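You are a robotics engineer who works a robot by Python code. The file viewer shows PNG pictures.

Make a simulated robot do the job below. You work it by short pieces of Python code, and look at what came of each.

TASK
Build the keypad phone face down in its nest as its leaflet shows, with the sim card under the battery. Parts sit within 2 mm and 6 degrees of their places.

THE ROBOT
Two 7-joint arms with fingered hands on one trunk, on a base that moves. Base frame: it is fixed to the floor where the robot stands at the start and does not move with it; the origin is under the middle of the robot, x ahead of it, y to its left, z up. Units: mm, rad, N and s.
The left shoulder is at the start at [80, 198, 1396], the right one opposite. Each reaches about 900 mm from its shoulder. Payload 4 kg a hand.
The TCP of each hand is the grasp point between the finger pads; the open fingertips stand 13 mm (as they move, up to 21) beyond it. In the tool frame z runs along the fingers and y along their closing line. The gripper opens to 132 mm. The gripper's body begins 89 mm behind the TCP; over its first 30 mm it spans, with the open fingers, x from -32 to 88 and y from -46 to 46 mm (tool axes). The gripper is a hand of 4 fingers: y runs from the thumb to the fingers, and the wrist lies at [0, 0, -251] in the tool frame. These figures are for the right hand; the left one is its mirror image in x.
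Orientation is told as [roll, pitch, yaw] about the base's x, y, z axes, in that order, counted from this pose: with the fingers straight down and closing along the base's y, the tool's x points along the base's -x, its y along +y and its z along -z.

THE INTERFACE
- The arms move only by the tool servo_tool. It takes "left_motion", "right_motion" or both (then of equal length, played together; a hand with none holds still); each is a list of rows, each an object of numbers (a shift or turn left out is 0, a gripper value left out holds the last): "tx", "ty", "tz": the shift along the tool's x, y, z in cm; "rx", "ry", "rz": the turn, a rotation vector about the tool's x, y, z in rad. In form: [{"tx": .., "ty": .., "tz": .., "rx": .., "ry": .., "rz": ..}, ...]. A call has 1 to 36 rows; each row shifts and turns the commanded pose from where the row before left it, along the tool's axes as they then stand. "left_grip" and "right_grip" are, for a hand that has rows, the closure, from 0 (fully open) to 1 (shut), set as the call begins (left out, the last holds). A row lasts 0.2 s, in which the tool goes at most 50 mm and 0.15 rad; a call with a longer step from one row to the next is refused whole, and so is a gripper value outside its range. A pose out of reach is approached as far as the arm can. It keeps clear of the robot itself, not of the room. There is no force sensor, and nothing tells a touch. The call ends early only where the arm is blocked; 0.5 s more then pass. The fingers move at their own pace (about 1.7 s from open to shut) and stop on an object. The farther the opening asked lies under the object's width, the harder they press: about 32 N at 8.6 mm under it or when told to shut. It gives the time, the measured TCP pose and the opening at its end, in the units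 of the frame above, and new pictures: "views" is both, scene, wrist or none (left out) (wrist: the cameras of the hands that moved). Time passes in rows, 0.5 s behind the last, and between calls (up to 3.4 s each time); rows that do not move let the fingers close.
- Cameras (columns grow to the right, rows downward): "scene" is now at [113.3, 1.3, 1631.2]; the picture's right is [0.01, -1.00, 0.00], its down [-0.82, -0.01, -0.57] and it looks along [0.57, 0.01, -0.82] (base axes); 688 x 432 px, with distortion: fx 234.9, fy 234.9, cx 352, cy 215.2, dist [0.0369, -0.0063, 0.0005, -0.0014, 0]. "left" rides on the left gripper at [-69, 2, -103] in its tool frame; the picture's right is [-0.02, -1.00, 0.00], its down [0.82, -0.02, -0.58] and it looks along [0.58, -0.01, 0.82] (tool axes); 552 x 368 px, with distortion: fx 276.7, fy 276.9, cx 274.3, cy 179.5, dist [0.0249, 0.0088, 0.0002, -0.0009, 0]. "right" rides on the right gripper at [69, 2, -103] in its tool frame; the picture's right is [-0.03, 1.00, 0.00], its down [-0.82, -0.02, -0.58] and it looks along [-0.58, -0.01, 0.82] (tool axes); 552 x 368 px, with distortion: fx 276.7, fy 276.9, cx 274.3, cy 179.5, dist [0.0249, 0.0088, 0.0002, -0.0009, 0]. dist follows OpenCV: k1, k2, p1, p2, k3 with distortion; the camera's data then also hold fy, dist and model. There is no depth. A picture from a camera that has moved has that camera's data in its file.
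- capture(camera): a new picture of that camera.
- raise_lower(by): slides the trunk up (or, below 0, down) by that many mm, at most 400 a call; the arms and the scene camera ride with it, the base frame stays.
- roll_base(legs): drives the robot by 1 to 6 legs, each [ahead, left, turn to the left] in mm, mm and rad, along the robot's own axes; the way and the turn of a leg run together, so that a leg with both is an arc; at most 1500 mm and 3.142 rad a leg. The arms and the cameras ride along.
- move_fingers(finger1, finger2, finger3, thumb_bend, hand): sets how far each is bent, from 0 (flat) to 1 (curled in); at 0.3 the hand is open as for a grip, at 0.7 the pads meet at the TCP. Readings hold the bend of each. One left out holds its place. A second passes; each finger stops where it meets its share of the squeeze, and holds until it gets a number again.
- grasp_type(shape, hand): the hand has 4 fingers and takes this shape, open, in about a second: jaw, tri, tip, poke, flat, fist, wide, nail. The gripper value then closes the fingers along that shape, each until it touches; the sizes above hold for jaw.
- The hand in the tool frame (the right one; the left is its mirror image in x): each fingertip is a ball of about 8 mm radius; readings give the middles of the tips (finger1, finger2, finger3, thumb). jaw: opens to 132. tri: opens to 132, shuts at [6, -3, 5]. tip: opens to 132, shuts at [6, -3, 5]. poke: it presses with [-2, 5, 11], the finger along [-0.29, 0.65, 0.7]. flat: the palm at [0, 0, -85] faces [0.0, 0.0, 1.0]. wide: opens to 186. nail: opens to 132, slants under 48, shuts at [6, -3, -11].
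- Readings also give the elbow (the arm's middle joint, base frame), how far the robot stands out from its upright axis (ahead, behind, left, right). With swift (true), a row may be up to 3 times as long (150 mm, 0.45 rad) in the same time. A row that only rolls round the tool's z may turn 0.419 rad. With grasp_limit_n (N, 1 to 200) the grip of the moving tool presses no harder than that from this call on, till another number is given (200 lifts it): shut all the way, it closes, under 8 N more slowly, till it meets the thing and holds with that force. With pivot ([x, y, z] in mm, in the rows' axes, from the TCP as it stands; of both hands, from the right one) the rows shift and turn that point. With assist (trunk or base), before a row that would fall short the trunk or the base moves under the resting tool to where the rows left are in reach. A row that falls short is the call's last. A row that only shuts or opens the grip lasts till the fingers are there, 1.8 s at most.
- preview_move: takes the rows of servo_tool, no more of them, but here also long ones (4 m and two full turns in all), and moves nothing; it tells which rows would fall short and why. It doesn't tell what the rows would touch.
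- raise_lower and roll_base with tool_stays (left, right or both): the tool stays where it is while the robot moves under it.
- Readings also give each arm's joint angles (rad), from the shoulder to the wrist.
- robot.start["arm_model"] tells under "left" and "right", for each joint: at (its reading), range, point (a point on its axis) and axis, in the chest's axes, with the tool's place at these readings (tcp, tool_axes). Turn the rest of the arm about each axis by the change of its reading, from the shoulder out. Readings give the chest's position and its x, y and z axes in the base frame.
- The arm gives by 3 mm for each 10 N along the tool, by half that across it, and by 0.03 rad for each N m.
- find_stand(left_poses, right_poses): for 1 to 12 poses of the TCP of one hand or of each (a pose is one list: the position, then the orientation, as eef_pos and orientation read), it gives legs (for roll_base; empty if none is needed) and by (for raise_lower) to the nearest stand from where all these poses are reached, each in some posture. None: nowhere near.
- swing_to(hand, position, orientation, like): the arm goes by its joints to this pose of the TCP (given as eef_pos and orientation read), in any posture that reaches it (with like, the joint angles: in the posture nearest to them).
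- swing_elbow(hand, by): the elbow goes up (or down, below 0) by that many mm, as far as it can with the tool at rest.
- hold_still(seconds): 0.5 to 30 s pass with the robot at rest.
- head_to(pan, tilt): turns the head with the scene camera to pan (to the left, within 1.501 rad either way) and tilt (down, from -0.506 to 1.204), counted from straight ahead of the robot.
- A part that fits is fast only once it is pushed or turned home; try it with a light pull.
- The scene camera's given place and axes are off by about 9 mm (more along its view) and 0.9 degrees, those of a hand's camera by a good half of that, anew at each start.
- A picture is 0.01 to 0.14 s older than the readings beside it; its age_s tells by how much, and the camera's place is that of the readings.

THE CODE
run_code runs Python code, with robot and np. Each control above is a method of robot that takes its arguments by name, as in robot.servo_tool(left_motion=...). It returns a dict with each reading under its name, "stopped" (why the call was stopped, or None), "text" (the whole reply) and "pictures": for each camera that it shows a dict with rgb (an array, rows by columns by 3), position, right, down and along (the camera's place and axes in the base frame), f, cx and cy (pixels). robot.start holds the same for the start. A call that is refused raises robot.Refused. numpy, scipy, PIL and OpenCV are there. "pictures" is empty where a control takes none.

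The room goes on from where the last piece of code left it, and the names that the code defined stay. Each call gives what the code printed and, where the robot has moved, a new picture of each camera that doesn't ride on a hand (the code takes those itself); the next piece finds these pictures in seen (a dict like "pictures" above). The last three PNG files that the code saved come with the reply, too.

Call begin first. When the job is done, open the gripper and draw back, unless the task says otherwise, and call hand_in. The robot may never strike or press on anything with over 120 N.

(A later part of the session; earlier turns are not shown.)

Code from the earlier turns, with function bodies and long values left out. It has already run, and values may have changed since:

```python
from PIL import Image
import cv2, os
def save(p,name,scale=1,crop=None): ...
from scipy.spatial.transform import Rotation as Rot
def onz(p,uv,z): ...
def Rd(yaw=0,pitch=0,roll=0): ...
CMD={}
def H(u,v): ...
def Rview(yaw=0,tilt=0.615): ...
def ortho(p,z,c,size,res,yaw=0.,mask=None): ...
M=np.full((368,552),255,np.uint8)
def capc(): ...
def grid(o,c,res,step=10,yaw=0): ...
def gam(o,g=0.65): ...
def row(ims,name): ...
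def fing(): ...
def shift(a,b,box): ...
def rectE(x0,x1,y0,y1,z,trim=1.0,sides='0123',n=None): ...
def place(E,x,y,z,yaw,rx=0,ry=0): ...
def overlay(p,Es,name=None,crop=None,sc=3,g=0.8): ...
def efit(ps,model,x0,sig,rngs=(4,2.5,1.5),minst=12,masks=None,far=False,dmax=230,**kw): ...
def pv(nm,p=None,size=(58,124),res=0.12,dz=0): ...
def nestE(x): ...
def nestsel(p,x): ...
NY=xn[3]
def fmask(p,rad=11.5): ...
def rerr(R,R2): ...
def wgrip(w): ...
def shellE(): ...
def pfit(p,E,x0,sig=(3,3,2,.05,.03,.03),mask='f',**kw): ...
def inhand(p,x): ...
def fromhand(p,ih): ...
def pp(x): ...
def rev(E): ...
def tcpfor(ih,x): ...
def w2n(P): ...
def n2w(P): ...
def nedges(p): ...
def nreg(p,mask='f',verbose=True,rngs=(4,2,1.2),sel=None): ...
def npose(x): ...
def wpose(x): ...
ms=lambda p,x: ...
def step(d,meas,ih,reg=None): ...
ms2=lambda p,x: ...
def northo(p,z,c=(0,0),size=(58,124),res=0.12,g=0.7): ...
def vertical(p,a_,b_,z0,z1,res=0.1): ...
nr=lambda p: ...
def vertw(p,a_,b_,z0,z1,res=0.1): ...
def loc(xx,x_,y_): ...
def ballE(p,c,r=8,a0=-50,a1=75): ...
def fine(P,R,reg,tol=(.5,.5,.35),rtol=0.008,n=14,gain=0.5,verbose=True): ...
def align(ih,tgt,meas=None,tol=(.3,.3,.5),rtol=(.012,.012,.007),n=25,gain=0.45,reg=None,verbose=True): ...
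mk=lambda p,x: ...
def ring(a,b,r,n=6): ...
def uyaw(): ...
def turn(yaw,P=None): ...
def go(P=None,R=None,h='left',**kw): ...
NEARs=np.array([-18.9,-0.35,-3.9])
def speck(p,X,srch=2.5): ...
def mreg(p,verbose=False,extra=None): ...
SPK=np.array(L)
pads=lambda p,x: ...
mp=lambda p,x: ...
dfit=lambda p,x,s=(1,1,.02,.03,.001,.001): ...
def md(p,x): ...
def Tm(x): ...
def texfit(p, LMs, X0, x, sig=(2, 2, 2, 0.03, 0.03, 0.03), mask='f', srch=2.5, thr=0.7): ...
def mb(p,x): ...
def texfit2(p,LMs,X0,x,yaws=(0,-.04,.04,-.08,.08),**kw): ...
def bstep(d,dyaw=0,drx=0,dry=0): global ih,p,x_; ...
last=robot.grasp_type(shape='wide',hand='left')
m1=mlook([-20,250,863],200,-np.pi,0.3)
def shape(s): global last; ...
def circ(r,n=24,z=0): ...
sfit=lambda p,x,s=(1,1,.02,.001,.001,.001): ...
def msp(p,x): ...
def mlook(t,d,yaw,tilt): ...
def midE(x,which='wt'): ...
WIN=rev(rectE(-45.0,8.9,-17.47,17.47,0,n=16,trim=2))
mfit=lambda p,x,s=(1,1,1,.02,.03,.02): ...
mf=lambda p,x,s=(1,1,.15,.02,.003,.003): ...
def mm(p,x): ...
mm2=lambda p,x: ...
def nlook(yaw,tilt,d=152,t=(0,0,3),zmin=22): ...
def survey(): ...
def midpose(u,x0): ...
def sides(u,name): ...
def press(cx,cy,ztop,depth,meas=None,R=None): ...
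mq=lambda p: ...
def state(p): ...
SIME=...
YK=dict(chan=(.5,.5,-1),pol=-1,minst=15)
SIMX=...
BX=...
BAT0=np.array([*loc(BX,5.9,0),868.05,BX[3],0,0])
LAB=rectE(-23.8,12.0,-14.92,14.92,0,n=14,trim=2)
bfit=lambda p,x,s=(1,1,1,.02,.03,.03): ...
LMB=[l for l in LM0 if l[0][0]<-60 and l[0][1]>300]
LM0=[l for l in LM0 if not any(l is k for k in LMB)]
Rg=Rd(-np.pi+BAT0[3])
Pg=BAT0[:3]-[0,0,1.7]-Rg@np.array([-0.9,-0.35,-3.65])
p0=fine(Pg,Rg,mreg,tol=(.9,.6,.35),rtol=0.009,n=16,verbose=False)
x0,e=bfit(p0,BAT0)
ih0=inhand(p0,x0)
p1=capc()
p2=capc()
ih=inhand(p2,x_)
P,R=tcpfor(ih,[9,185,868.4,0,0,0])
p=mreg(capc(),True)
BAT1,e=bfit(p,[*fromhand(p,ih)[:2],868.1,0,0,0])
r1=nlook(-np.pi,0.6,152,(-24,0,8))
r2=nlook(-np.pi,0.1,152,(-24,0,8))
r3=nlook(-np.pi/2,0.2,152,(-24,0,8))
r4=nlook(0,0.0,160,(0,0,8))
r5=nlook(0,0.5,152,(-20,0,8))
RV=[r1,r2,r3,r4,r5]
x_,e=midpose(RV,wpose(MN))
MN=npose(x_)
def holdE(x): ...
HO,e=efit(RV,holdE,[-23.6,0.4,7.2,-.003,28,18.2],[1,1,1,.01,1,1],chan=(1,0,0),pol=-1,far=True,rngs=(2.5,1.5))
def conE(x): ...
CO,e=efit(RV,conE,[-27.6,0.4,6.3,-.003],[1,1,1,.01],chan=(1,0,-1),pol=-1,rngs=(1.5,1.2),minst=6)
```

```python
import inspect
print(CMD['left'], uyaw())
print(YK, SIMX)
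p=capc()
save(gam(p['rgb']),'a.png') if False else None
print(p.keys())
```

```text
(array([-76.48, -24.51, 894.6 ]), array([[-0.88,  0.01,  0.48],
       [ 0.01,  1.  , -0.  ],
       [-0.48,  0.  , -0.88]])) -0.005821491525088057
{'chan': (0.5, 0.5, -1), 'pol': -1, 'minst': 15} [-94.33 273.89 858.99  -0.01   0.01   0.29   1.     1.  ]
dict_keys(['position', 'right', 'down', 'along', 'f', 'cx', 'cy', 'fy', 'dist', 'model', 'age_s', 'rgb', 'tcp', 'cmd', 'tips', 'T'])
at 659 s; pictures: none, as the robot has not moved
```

```python
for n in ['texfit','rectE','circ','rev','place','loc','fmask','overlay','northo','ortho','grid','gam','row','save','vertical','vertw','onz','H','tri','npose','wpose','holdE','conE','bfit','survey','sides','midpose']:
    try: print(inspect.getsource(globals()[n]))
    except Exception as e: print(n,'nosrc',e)
print(np.array(SIME).shape, HO, CO, np.array(WIN).shape)
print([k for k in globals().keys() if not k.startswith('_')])
```

```text
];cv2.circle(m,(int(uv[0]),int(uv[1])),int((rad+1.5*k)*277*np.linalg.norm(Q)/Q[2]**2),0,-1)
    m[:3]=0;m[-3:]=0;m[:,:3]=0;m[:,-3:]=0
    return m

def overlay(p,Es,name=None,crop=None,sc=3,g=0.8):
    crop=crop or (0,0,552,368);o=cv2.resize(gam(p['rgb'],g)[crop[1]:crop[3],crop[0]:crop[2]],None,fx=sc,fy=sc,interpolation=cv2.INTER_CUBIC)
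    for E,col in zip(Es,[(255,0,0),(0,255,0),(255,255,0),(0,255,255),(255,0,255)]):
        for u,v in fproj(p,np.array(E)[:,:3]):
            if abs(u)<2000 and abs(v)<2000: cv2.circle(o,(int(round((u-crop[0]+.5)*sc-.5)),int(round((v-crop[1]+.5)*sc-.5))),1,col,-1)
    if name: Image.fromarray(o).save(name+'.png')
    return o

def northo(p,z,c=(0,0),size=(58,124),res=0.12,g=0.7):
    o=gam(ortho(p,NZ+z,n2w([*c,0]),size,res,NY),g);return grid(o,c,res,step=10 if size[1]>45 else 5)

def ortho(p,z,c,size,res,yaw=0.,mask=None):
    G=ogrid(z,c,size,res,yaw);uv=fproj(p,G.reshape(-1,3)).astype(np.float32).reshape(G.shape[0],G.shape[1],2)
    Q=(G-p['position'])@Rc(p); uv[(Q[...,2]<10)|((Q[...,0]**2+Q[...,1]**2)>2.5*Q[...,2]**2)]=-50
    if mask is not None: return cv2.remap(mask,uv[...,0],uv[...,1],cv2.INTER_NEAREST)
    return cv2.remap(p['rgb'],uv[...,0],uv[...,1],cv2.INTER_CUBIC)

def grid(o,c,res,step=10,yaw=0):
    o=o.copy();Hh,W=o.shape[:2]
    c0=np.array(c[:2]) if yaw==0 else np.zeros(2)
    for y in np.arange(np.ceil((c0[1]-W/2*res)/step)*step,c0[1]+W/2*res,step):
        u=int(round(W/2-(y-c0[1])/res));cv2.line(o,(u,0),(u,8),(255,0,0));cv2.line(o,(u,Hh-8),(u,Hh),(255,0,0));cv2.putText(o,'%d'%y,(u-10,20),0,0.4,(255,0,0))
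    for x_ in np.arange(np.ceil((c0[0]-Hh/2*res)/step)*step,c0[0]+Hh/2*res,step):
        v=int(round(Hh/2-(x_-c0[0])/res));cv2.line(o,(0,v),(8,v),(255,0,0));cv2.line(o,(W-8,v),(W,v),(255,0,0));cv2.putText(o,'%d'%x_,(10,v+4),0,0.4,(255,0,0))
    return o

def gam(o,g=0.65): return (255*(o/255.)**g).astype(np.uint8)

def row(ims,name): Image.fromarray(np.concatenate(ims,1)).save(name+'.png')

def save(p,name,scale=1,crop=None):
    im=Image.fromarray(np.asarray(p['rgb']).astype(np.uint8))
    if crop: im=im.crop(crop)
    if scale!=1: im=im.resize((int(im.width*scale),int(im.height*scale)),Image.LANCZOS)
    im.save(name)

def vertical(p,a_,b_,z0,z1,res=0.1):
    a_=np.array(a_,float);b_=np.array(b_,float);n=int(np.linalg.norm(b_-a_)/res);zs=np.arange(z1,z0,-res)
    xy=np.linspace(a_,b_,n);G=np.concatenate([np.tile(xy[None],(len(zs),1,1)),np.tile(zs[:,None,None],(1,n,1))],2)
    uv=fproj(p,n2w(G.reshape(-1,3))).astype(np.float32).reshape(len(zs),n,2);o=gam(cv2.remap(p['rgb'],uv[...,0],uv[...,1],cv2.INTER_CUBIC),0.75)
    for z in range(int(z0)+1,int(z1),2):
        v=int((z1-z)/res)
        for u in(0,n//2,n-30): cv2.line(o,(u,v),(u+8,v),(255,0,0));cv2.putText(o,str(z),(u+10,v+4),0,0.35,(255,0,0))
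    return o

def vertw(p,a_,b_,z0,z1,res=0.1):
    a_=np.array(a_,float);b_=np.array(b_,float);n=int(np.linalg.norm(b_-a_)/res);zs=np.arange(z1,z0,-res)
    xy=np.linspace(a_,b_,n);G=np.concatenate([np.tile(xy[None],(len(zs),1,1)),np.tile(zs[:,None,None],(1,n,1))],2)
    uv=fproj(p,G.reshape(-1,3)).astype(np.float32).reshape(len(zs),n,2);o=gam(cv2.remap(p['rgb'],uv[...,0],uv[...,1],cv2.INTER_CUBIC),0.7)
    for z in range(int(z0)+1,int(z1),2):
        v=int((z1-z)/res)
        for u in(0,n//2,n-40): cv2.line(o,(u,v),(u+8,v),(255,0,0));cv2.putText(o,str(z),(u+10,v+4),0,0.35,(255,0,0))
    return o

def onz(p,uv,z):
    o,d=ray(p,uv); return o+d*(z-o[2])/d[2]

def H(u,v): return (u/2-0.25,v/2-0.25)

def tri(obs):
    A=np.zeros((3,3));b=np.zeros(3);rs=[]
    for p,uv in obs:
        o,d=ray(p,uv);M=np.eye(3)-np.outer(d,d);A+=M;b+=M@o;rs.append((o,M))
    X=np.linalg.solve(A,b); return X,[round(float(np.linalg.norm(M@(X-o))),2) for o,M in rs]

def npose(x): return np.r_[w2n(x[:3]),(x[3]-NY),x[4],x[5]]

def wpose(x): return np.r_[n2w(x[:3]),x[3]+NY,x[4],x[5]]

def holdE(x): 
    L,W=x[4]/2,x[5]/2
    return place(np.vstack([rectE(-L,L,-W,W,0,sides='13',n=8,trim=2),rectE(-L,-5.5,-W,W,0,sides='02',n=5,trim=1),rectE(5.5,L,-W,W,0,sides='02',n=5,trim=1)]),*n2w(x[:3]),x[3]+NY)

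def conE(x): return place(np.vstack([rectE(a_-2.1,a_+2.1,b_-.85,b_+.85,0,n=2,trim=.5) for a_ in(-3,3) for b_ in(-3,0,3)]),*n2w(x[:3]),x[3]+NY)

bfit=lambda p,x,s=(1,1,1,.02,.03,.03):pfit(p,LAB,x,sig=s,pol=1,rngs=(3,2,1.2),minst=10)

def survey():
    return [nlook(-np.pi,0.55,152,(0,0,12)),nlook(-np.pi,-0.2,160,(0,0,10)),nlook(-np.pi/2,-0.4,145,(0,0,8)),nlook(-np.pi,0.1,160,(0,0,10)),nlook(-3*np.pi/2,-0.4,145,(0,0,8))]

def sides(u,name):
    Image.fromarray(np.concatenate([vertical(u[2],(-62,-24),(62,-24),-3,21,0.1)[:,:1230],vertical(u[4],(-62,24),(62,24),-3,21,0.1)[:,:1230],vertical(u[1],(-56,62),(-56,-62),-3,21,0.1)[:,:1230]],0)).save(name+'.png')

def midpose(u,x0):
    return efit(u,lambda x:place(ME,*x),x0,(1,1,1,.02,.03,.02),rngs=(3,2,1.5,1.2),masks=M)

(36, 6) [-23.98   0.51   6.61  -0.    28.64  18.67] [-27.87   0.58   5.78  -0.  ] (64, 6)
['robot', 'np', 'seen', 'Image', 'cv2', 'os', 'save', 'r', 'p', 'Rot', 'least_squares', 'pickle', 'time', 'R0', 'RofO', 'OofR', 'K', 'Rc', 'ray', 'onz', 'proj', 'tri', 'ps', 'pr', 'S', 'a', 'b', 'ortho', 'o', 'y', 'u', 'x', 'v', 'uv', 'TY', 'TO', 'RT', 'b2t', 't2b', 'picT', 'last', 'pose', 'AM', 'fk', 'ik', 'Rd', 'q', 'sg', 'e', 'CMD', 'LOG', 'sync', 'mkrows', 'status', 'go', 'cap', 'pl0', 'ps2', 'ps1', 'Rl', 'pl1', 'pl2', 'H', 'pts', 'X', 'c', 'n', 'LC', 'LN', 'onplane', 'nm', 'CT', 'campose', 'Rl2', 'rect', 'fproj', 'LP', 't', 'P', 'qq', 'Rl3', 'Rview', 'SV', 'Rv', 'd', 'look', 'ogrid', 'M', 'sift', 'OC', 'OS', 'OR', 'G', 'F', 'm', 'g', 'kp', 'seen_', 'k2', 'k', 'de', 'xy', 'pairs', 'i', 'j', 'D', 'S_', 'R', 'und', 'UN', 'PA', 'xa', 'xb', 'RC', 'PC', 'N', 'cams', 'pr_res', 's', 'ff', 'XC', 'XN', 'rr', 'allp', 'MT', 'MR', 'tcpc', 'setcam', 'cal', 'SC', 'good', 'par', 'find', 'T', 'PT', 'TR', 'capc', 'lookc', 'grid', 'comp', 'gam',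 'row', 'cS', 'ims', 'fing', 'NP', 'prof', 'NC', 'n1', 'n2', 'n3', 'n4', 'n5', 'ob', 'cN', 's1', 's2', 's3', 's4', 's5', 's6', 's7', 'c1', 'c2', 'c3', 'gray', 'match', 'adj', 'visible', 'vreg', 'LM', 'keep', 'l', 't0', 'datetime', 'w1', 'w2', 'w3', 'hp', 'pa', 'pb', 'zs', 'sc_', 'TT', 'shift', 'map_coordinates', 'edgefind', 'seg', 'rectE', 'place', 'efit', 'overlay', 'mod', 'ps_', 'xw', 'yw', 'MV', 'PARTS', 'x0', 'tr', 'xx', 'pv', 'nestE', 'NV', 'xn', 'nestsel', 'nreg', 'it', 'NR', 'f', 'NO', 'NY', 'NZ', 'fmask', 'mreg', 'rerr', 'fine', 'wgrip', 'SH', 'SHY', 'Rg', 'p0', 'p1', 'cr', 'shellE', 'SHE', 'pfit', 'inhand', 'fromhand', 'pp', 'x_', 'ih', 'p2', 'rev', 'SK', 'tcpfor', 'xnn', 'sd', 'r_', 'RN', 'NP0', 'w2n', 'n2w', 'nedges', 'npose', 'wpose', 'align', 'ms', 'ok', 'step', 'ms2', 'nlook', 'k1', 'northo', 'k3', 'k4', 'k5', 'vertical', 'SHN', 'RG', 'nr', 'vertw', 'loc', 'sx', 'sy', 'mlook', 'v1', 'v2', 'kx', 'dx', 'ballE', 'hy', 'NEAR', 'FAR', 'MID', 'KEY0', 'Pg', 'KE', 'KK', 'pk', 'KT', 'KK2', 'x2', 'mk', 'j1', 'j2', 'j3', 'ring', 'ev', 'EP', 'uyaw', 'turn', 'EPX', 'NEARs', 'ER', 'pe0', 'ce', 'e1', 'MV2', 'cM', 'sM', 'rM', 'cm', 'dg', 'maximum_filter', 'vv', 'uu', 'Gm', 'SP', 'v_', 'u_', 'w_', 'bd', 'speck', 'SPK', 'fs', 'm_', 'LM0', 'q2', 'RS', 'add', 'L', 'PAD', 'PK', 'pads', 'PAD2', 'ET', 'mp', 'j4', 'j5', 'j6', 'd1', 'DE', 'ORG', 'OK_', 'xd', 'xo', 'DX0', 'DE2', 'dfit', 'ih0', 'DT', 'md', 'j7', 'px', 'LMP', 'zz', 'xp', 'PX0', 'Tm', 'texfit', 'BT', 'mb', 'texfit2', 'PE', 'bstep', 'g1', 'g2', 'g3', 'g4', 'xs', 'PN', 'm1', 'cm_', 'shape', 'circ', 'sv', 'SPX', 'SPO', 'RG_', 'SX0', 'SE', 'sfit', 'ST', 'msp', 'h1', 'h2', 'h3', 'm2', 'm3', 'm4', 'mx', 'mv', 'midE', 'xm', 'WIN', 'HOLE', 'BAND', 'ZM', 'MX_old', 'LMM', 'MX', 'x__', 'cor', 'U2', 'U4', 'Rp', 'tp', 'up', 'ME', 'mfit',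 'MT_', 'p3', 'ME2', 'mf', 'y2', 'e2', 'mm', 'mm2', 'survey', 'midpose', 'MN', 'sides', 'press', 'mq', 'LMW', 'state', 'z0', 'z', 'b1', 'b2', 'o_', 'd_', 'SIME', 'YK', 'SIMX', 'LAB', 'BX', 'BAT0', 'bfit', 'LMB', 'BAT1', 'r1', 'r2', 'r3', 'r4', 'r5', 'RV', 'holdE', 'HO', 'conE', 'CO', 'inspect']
at 659 s; pictures: none, as the robot has not moved
```

```python
go(CMD['left'][0]+[0,0,40],quiet=True)
go([-110,274,940],Rview(0,0.3),quiet=True)
s1=mlook(SIMX[:3],150,0,0.3)
s2=mlook(SIMX[:3],140,0,-0.15)
for s_ in (s1,s2):
    x_,e=efit([s_],lambda x:place(SIME,*x),SIMX[:6],(2,2,.3,.05,.02,.02),masks=M,**YK);print(pp(x_),e)
xs_,e=efit([s1,s2],lambda x:place(SIME,*x),SIMX[:6],(2,2,1,.05,.05,.05),masks=M,**YK);print(pp(xs_),e)
row([overlay(s1,[place(SIME,*xs_)],sc=2),overlay(s2,[place(SIME,*xs_)],sc=2)],'a')
```

```text
STOPPED stopped in row 6 (left hand): the arm was blocked (arm near the robot's body); the commanded pose is now the measured one
clock: 662.4
left_eef_pos: [600.1, 30.2, 934.4]
left_orientation: [-0.016, -0.388, -0.288]
left_width: 186.2
left_shape: wide
left_bend: [0.02, 0.02, 0.02, 0.0]
left_fingertips: [[-17.8, 101.3, -13.6], [18.0, 102.5, -12.9], [18.5, -101.9, -13.2], [-19.0, -100.9, -14.0]]
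left_joint angles: [0.021, -0.745, 0.848, 1.78, 0.59, -1.806, 2.11]
left_elbow: [216.9, 144.1, 1109.8]
right_eef_pos: [457.8, -376.8, 1061.6]
right_orientation: [0.001, -0.003, -0.284]
right_width: 13.2
right_shape: tip
right_bend: [0.66, 0.66, 0.66, 0.66]
right_fingertips: [[18.5, 13.8, 5.6], [-17.6, 15.1, 4.8], [-18.0, -15.1,
mreg 18 17 [ 1.62 -0.21 -0.27 -0.31 -0.69 -0.27] 0.09
mreg 16 15 [-1.    0.26  0.22  0.51  0.52  0.52] 0.11
xyz=[-94.43 273.87 858.83] yaw,rx,ry(mrad)=[ -3.31   9.22 287.41] (36, 0.03)
xyz=[-94.19 273.88 859.15] yaw,rx,ry(mrad)=[ -4.83   0.64 291.86] (36, 0.06)
xyz=[-94.38 273.88 858.93] yaw,rx,ry(mrad)=[ -3.33  -8.02 296.8 ] (72, 0.06)
at 665 s; pictures: scene
```

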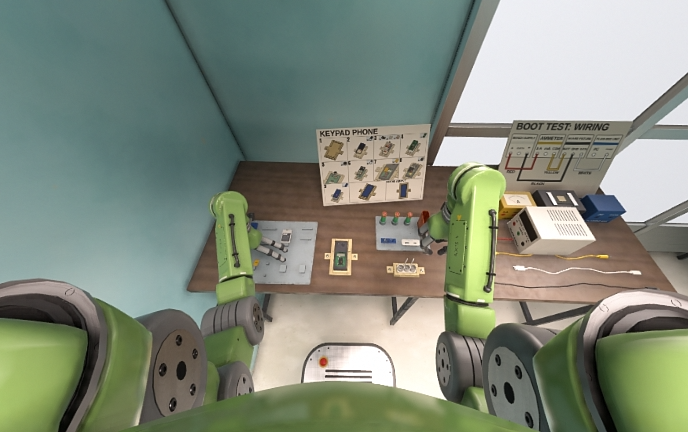

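```python
print(os.getcwd())
row([overlay(s1,[place(SIME,*xs_)],sc=2),overlay(s2,[place(SIME,*xs_)],sc=2)],'sim_look1')
print(CMD['left'], last['left_joint angles'])
```

```text
/workdir/runs/start0
(array([-80.93, 273.28, 878.71]), array([[-0.99,  0.  , -0.15],
       [ 0.  ,  1.  ,  0.  ],
       [ 0.15,  0.  , -0.99]])) [0.332, -0.188, 0.853, 1.051, 0.822, -2.351, 2.096]
at 665 s; pictures: none, as the robot has not moved
```

View /workdir/runs/start0/sim_look1.png

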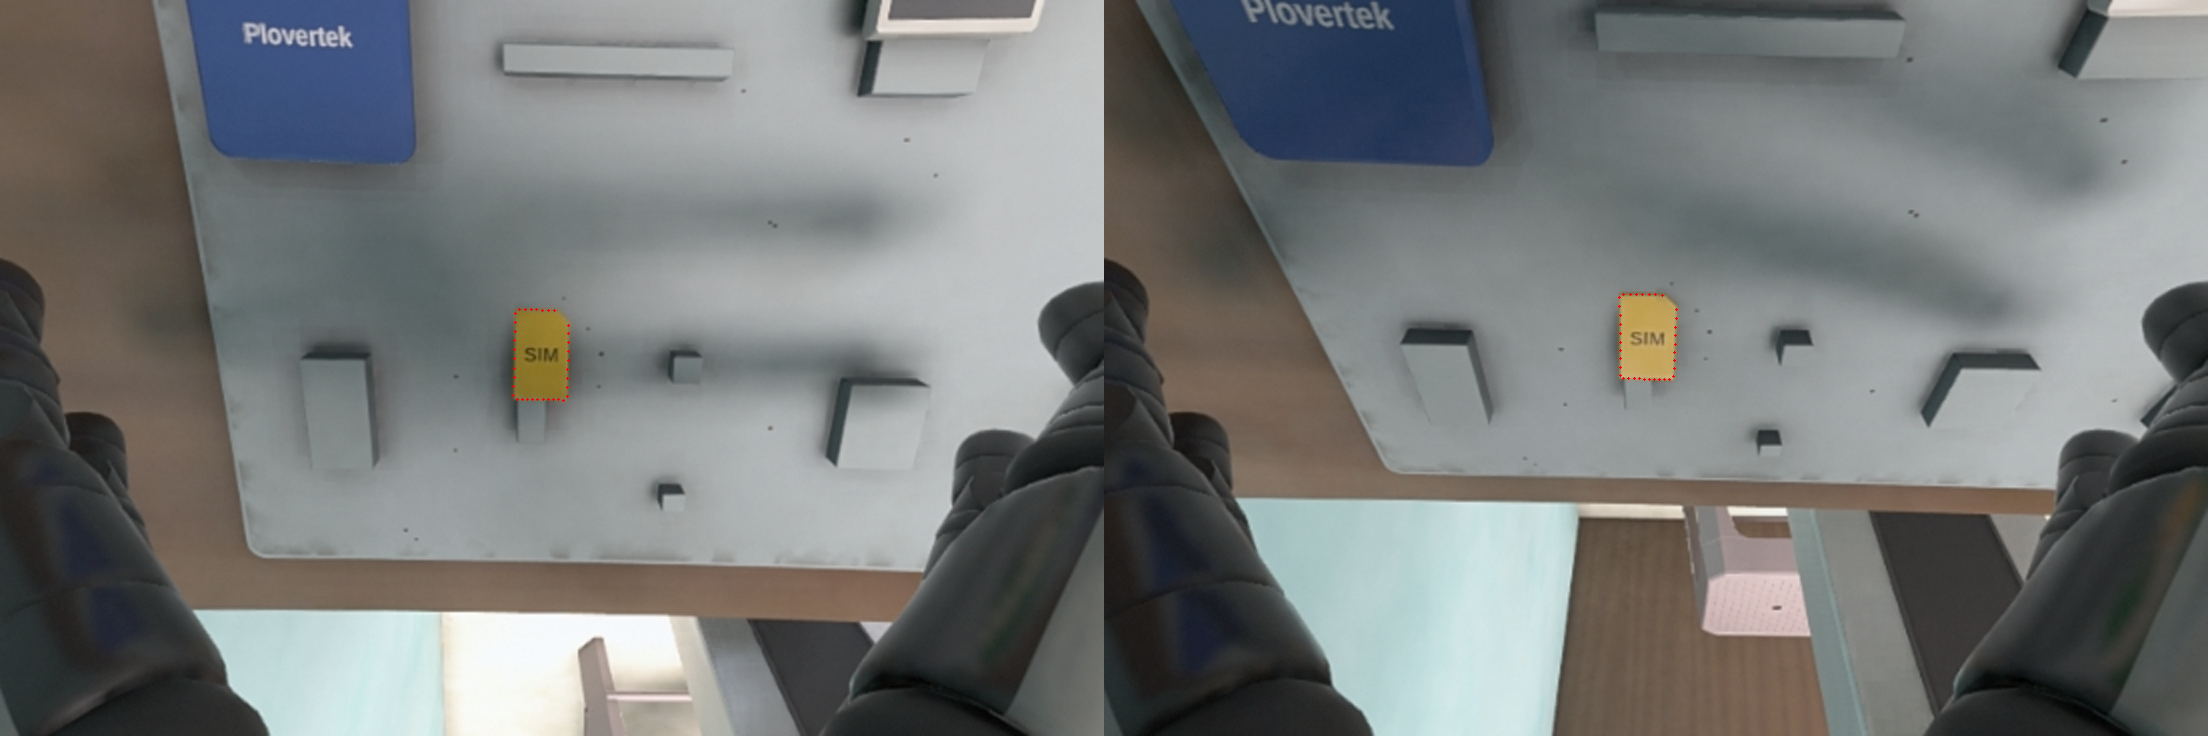

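```python
SIMX1=xs_.copy();SIMX1[4]=0.0;SIMX1[5]=0.29
go(CMD['left'][0]+[0,0,32],quiet=True);shape('nail');go(grip=wgrip(14),wait=8,quiet=True);fing()
Rs,Ps=Tm(SIMX1);Rgs=Rs@Rd(0)
GP=Ps+Rs@np.array([-2.5,0,-1.3])
Pg=GP-Rgs@np.array(NEARs)
print(Pg,Rgs)
go(Pg+Rgs@[0,0,-12],Rgs,step=15,wait=2,quiet=True)
p=fine(Pg+Rgs@[0,0,-7],Rgs,mreg,tol=(.6,.35,.6),rtol=.01,n=10)
x_,e=pfit(p,SIME,SIMX1,sig=(2,2,.2,.05,.01,.01),**YK);print(pp(x_),e)
nl=np.array([p['T'][0]+p['T'][1]@(np.array(NEARs)+[0,s*10.5,0]) for s in(-1,0,1)])
overlay(p,[place(SIME,*x_),nl],'sim_hover',crop=(150,130,400,330),sc=4)
```

```text
nail 13.7 [0.71, 0.71, 0.71, 0.56] [[-18.3, 14.7, -10.9], [18.3, 15.2, -10.7], [17.8, -15.4, -11.1], [-18.6, -14.8, -11.0]]
[-116.38  274.3   860.06] [[-0.96  0.   -0.29]
 [ 0.    1.    0.  ]
 [ 0.29  0.   -0.96]]
  fine 0 [-1.46  0.28 -5.01] [ 2.49 -0.83  0.3 ]
  fine 1 [ 0.1  -0.05 -0.59] [ 1.92  0.57 -0.11]
xyz=[-94.31 273.87 859.1 ] yaw,rx,ry(mrad)=[ -7.9   -1.53 298.13] (28, 0.07)
at 673 s; pictures: scene, sim_hover.png
```

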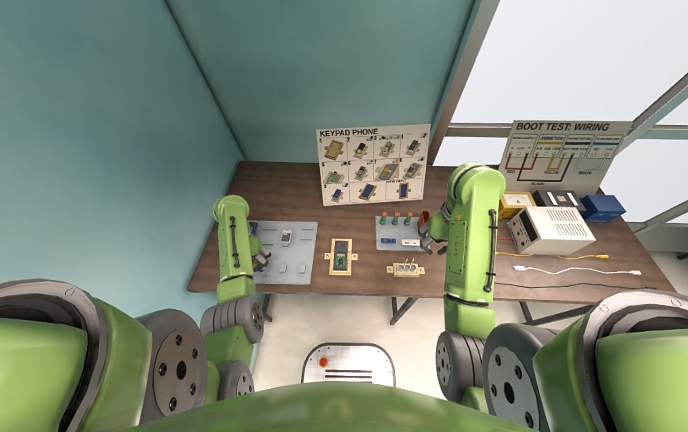

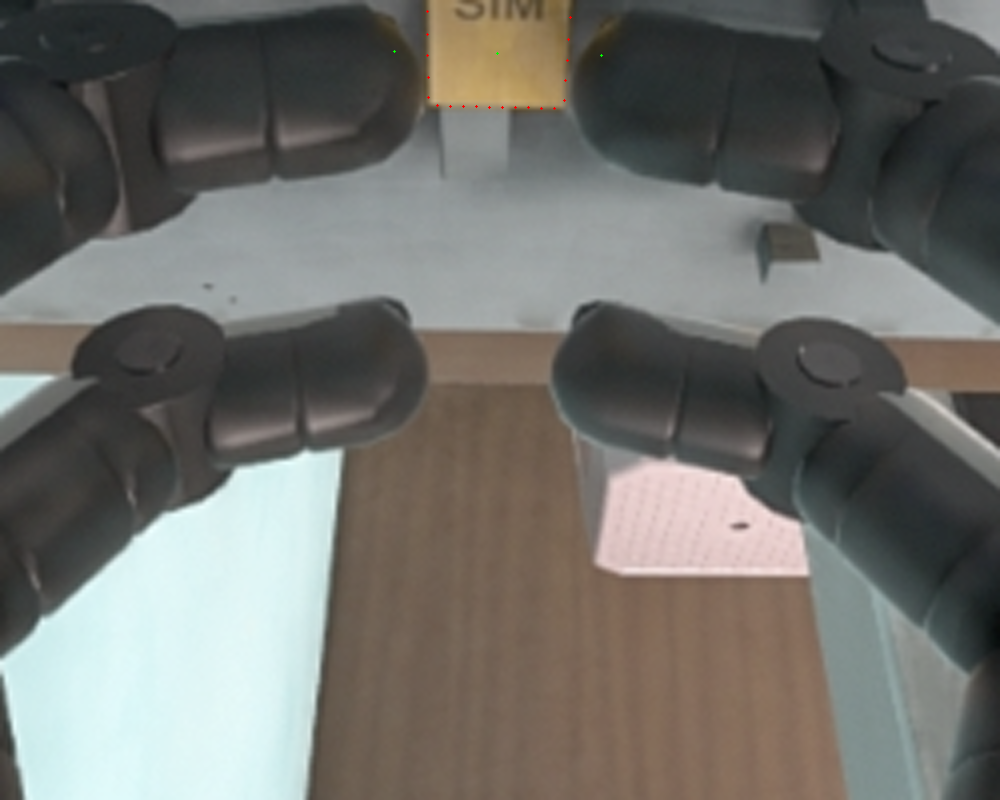

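```python
Rs,Ps=Tm([-94.35,273.87,858.97,-0.005,0,0.293])
Pg=Ps+Rs@np.array([-2.5,0,-1.25])-Rgs@np.array(NEARs)
go(CMD['left'][0]+Rgs@[0,0,4],step=3,wait=1,quiet=True)
p=fine(Pg,Rgs,mreg,tol=(.5,.3,.25),rtol=.01,n=12,gain=.5)
x_,e=pfit(p,SIME,SIMX1,sig=(2,2,.2,.05,.01,.01),**YK);print(pp(x_),e,inhand(p,x_)[0])
nl=np.array([p['T'][0]+p['T'][1]@(np.array(NEARs)+[0,s*10.5,0]) for s in(-1,0,1)])
overlay(p,[place(SIME,*x_),nl],'sim_hover',crop=(180,80,380,220),sc=5);pS0=p
```

```text
fine 0 [-1.3   0.67 -1.61] [ 4.58 -0.72  0.06]
  fine 1 [-0.96  0.25 -0.44] [ 2.98 -0.4  -1.01]
  fine 2 [-1.09  0.26 -0.59] [ 2.93  0.14 -1.11]
mreg 4 3 [-0.39  0.51 -0.02  0.23  0.15  0.08] 0.12
  fine 3 [ 0.   -0.92  0.19] [ 3.11  0.63 -0.26]
mreg 4 3 [-0.39  0.49 -0.01  0.23  0.15  0.1 ] 0.17
  fine 4 [-0.01 -0.95  0.18] [ 2.91  0.7  -0.01]
  fine 5 [-0.18 -1.36 -1.48] [2.   1.16 2.5 ]
mreg 3 3 [ 0.36  1.23 -0.9   0.57 -0.14  0.15] 0.19
  fine 6 [ 0.11 -0.08 -0.35] [ 2.75 -0.68  0.7 ]
mreg 3 2 [ 0.32  1.11 -1.07  0.55 -0.15  0.14] 0.2
  fine 7 [ 0.24  0.08 -0.18] [ 2.8  -0.65  0.62]
xyz=[-94.31 273.68 858.94] yaw,rx,ry(mrad)=[-15.82   3.22 294.15] (26, 0.05) [-21.73  -0.44  -5.03]
at 678 s; pictures: scene, sim_hover.png
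```

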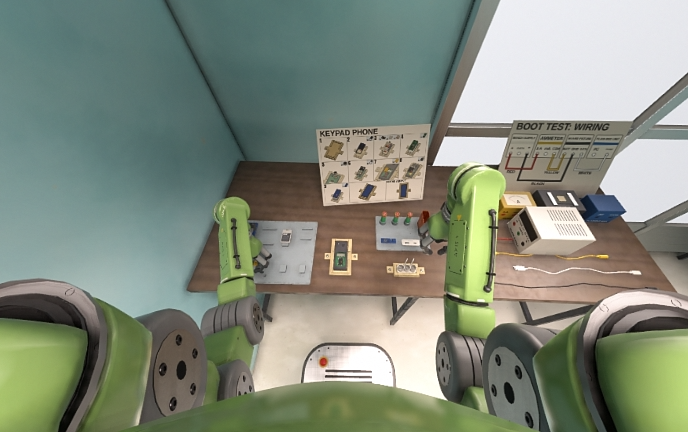

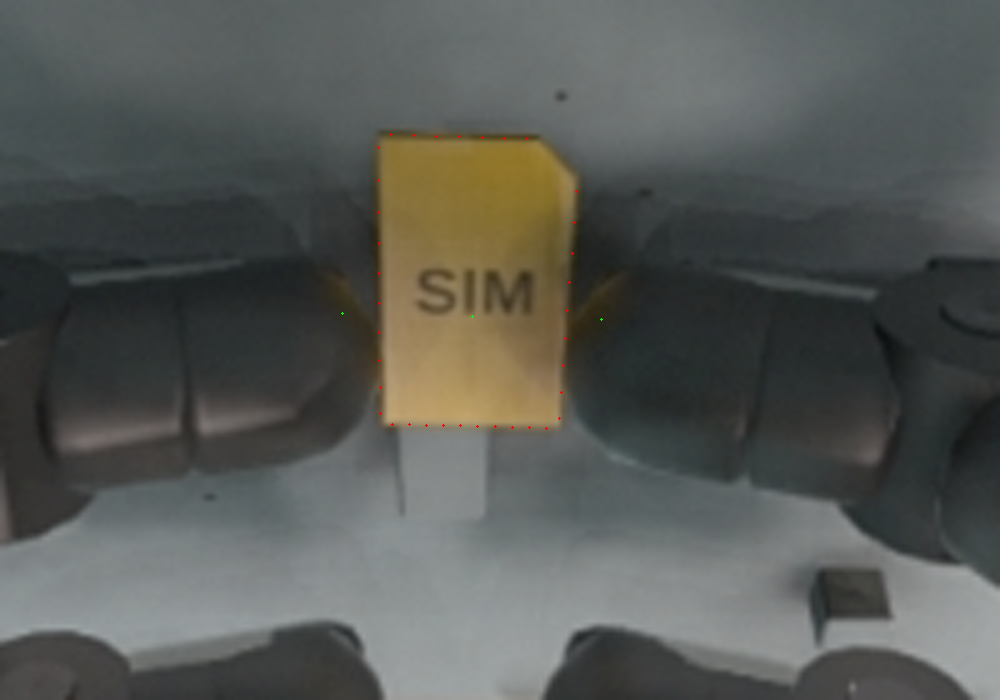

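```python
for k_ in range(3):
    p=capc();x_,e=pfit(p,SIME,SIMX1,sig=(3,3,3,.05,.01,.01),**YK);print(pp(x_),e,inhand(p,x_)[0],p['T'][0],CMD['left'][0])
for s_ in (s1,s2):
    x_,e=efit([s_],lambda x:place(SIME,*x),SIMX1,(3,3,3,.05,.01,.01),masks=M,**YK);print(pp(x_),e)
overlay(mreg(p,True),[np.array(SPK),np.array([X for X,_ in LM0])],'full',sc=2)
```

```text
xyz=[-94.56 272.54 860.1 ] yaw,rx,ry(mrad)=[-14.31   2.23 293.2 ] (26, 0.05) [-21.79  -0.44  -5.13] [-116.9   273.07  861.44] [-116.53  273.37  859.87]
xyz=[-94.58 272.55 860.09] yaw,rx,ry(mrad)=[-17.05   3.47 293.21] (26, 0.05) [-21.78  -0.43  -5.11] [-116.9   273.07  861.44] [-116.53  273.37  859.87]
xyz=[-94.6  272.54 860.07] yaw,rx,ry(mrad)=[-14.75   3.   293.9 ] (26, 0.05) [-21.76  -0.44  -5.08] [-116.9   273.07  861.44] [-116.53  273.37  859.87]
xyz=[-94.52 273.87 858.53] yaw,rx,ry(mrad)=[ -3.25   0.32 290.3 ] (36, 0.03)
xyz=[-93.86 273.87 859.55] yaw,rx,ry(mrad)=[ -4.92  -1.5  287.02] (36, 0.06)
mreg 3 2 [ 0.32  1.1  -1.07  0.54 -0.16  0.14] 0.19
at 678 s; pictures: full.png
```

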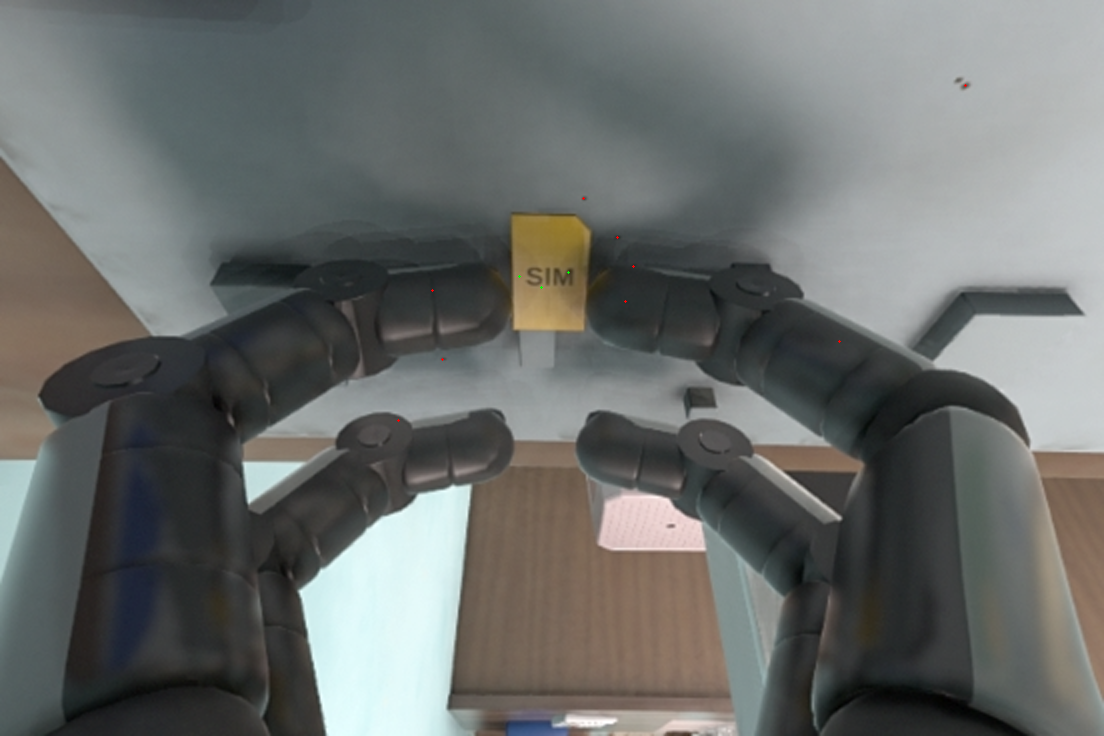

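```python
go(grip=1.0,lim=5,wait=10,quiet=True);fing()
p=capc();x_,e=pfit(p,SIME,x_*0+np.r_[-94.56,272.54,860.1,-.014,0,.293],sig=(3,3,3,.08,.05,.05),**YK);print(pp(x_),e,inhand(p,x_)[0])
overlay(p,[place(SIME,*x_)],'sim_closed',crop=(180,80,380,220),sc=5)
```

```text
nail 2.7 [0.73, 0.75, 0.75, 0.59] [[-18.1, 10.9, -9.7], [18.1, 5.8, -10.2], [18.0, -6.2, -11.9], [-19.1, -11.5, -10.3]]
xyz=[-94.66 272.33 859.85] yaw,rx,ry(mrad)=[ 19.08   1.31 297.61] (19, 0.03) [-21.7   -0.5   -4.36]
at 680 s; pictures: scene, sim_closed.png
```

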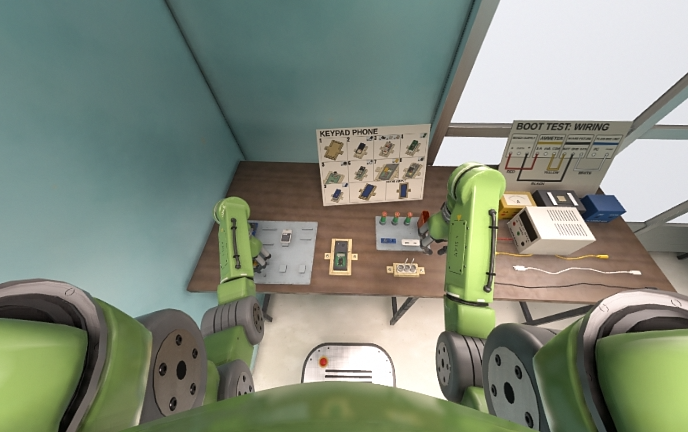

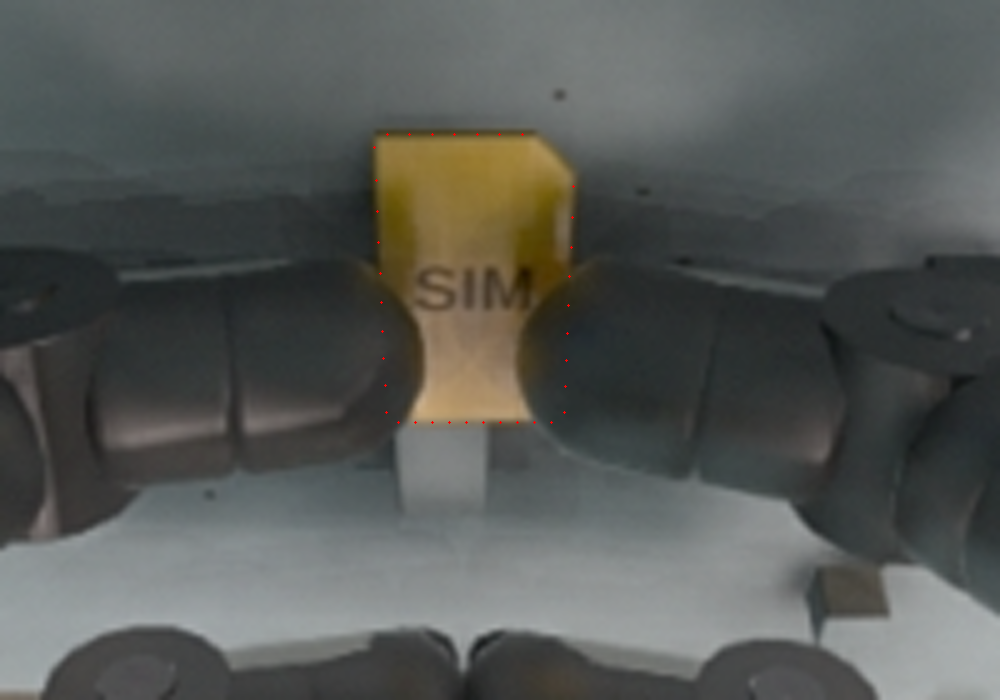

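```python
ihS=inhand(p,x_)
def msim(p,x,s=(1.5,1.5,1.5,.05,.05,.05)):
    return pfit(p,SIME,x,sig=s,rngs=(3,2,1.2),**YK)
for dz in (2,3,8):
    go(CMD['left'][0]+[0,0,dz],step=2,wait=1,quiet=True)
    p=capc();x_,e=msim(p,fromhand(p,ihS));ihS=inhand(p,x_);print(pp(x_),e,ihS[0],Rot.from_matrix(ihS[1]@Rd(0)).as_rotvec()*1000,last['left_fingertips'])
overlay(p,[place(SIME,*x_)],'sim_lift',crop=(180,80,380,220),sc=5)
```

```text
xyz=[-93.44 273.8  858.15] yaw,rx,ry(mrad)=[ 37.05  13.58 295.54] (19, 0.03) [-21.65  -0.71  -4.17] [ -3.32   5.98 -38.26] [[-18.0, 10.7, -10.6], [18.1, 5.8, -10.2], [18.0, -6.2, -11.9], [-19.1, -11.5, -10.3]]
xyz=[-95.87 273.71 864.12] yaw,rx,ry(mrad)=[ 34.72  12.02 295.02] (1, 0.0) [-21.26  -0.73  -4.32] [ -3.27   3.95 -37.57] [[-17.7, 6.8, -12.3], [18.1, 5.8, -10.2], [17.5, -5.9, -11.5], [-18.3, -7.1, -11.5]]
numpy/_core/fromnumeric.py:3860: RuntimeWarning: Mean of empty slice.
  return _methods._mean(a, axis=axis, dtype=dtype,
numpy/_core/_methods.py:144: RuntimeWarning: invalid value encountered in scalar divide
  ret = ret.dtype.type(ret / rcount)
xyz=[-95.23 272.83 871.97] yaw,rx,ry(mrad)=[ 33.74  11.39 293.04] (0, nan) [-21.26  -0.73  -4.32] [ -3.27   3.95 -37.57] [[-17.7, 6.8, -12.3], [18.1, 5.8, -10.2], [17.5, -5.9, -11.5], [-18.3, -7.1, -11.5]]
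at 683 s; pictures: scene, sim_lift.png
```

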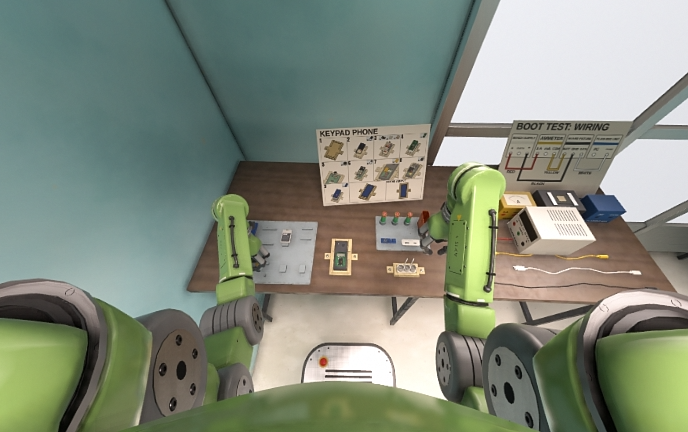

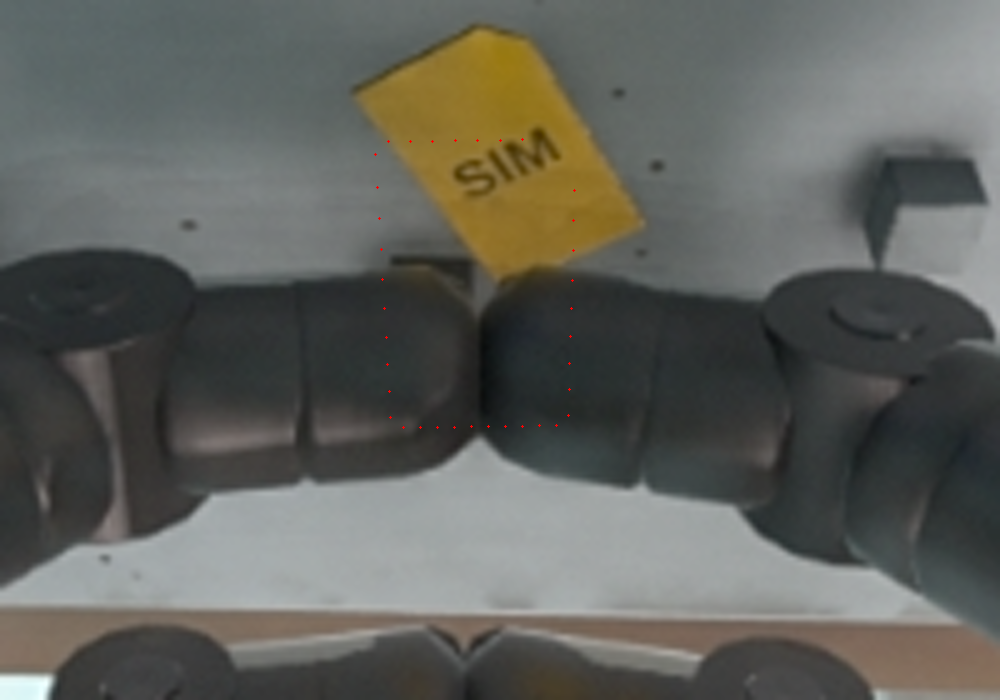

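```python
go(CMD['left'][0]+[0,0,15],step=8,wait=1,quiet=True)
ims=[]
for w in (0,8,16):
    go(grip=wgrip(w),wait=5,quiet=True);p=capc();fing()
    ims.append(cv2.resize(gam(p['rgb'],.55)[190:250,222:322],None,fx=10,fy=10,interpolation=cv2.INTER_CUBIC))
Image.fromarray(np.concatenate(ims,0)).save('nails.png')
overlay(p,[],'full',sc=2)
```

```text
nail 0.0 [0.76, 0.76, 0.75, 0.87] [[-17.7, 6.8, -12.3], [18.1, 5.8, -10.2], [17.5, -5.9, -11.5], [-18.3, -7.1, -11.5]]
nail 7.3 [0.73, 0.73, 0.73, 0.58] [[-18.9, 11.7, -11.1], [17.8, 13.0, -10.5], [17.8, -11.8, -11.4], [-18.7, -11.5, -11.3]]
nail 14.5 [0.71, 0.71, 0.71, 0.55] [[-18.2, 15.8, -11.2], [18.4, 16.1, -11.2], [18.3, -15.6, -10.9], [-19.6, -16.3, -11.4]]
at 689 s; pictures: scene, nails.png, full.png
```

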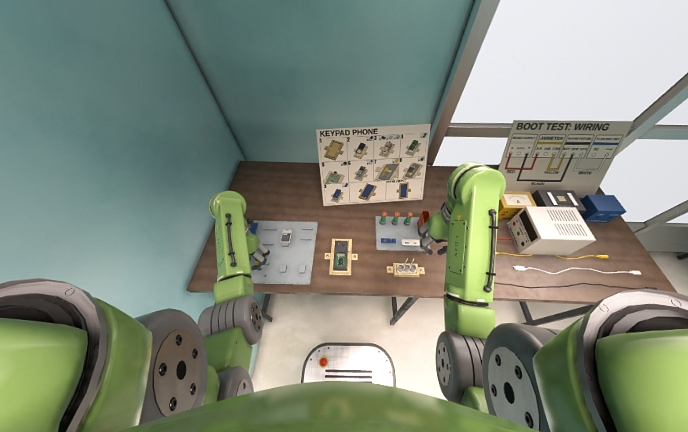

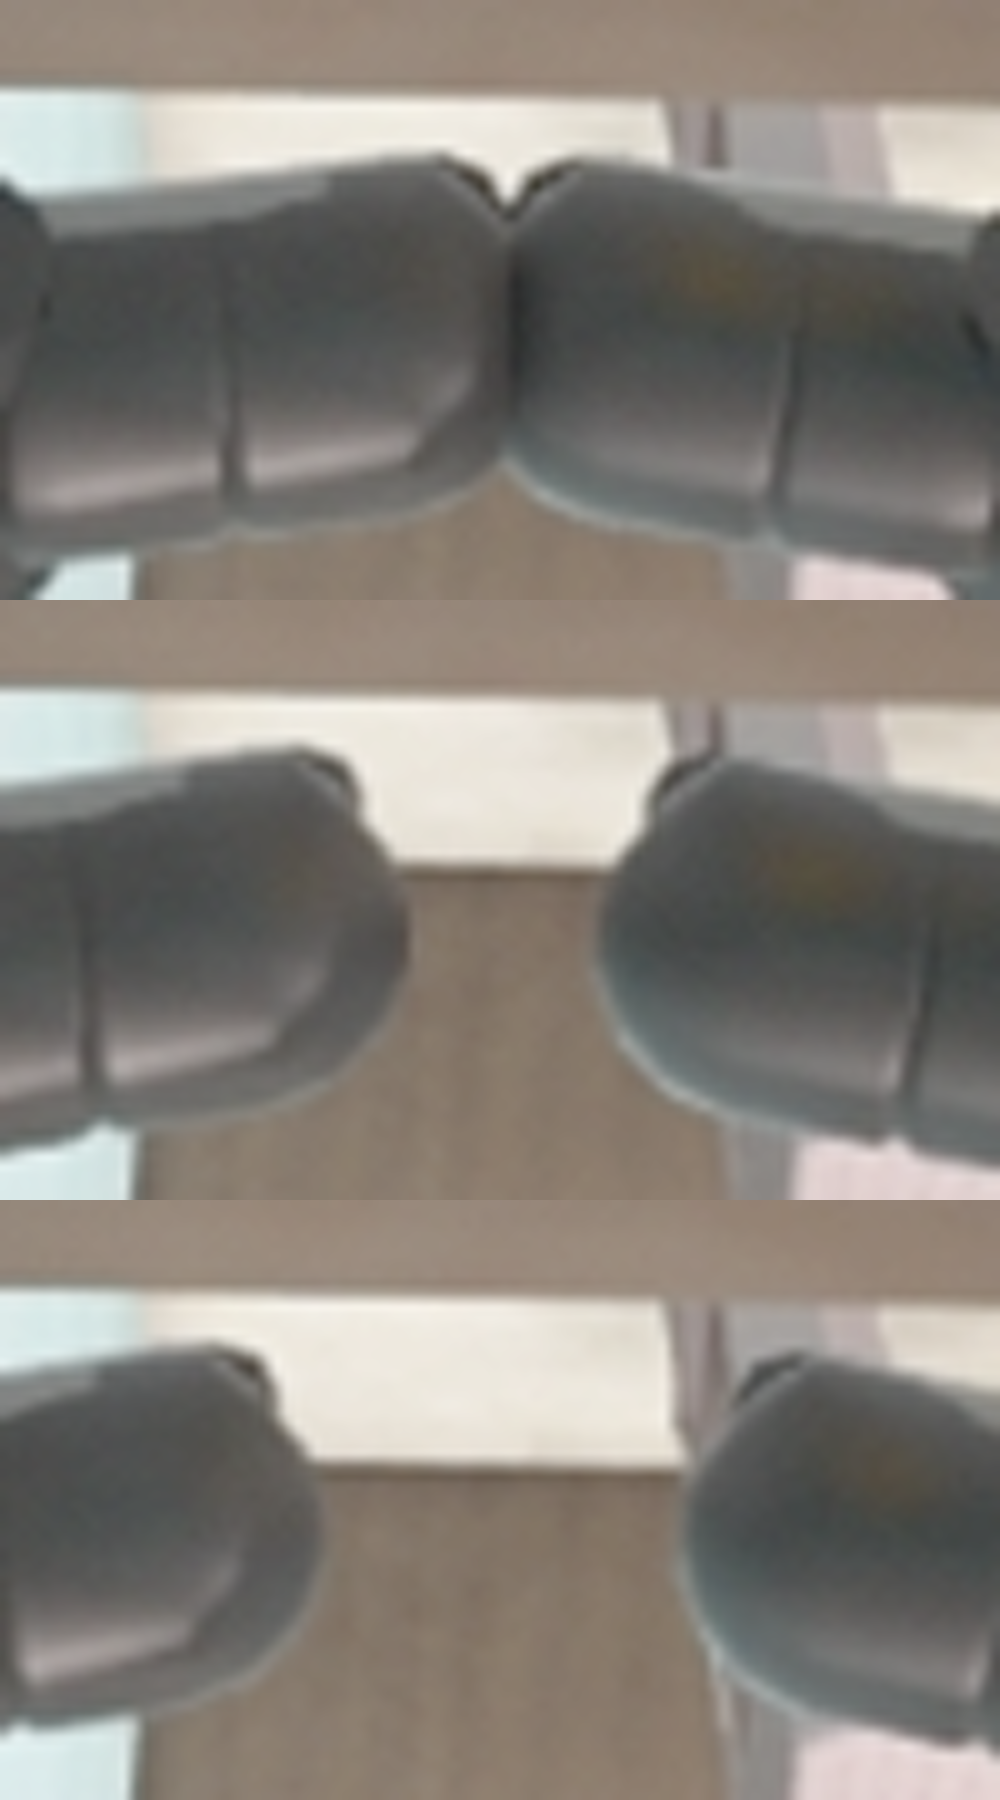

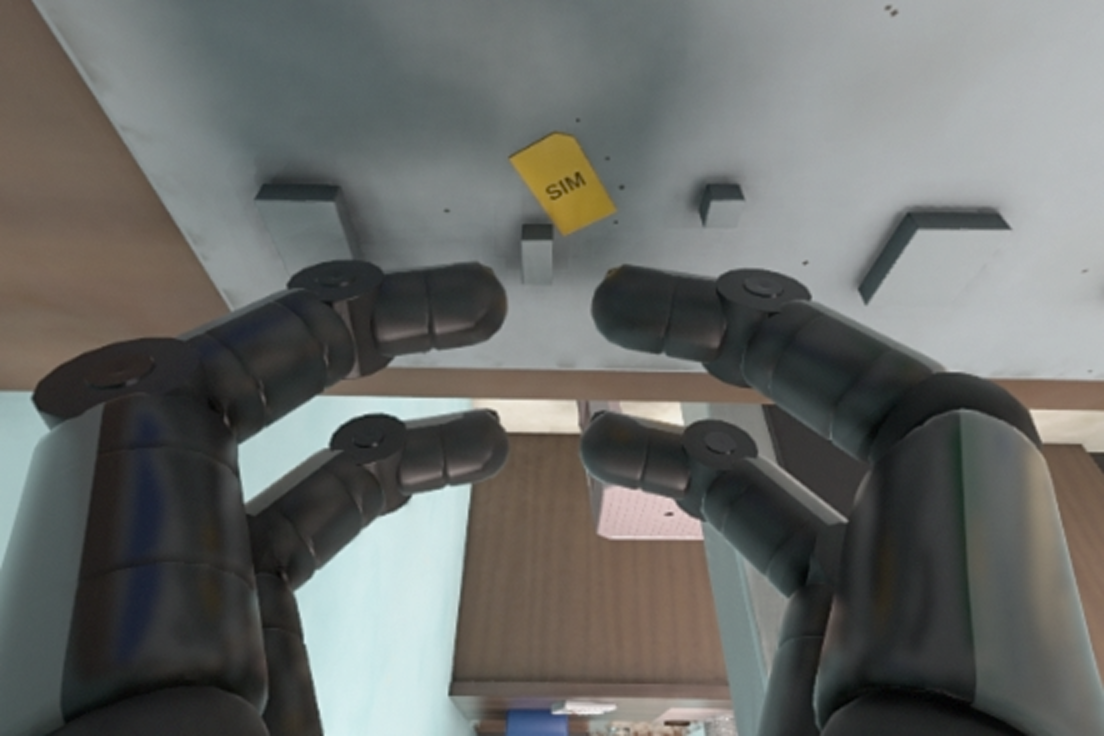

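```python
go(CMD['left'][0]+[0,0,25],quiet=True);shape('wide')
t_=[-88,268,855.7]
s1=mlook(t_,150,0,0.3)
s2=mlook(t_,140,0,-0.15)
o=grid(gam(ortho(s1,855.3,(-70,265),(200,170),0.18),.8),(-70,265),0.18);Image.fromarray(o).save('map1.png')
o=grid(gam(ortho(s2,855.6,(-92,268),(60,60),0.07),.8),(-92,268),0.07,step=5);Image.fromarray(o).save('map2.png')
```

```text
mreg 17 17 [-0.26 -0.28  0.39 -0.22 -0.04  1.16] 0.07
mreg 16 15 [-0.52 -0.3  -0.22  0.54 -0.12  1.71] 0.1
at 693 s; pictures: scene, map1.png, map2.png
```

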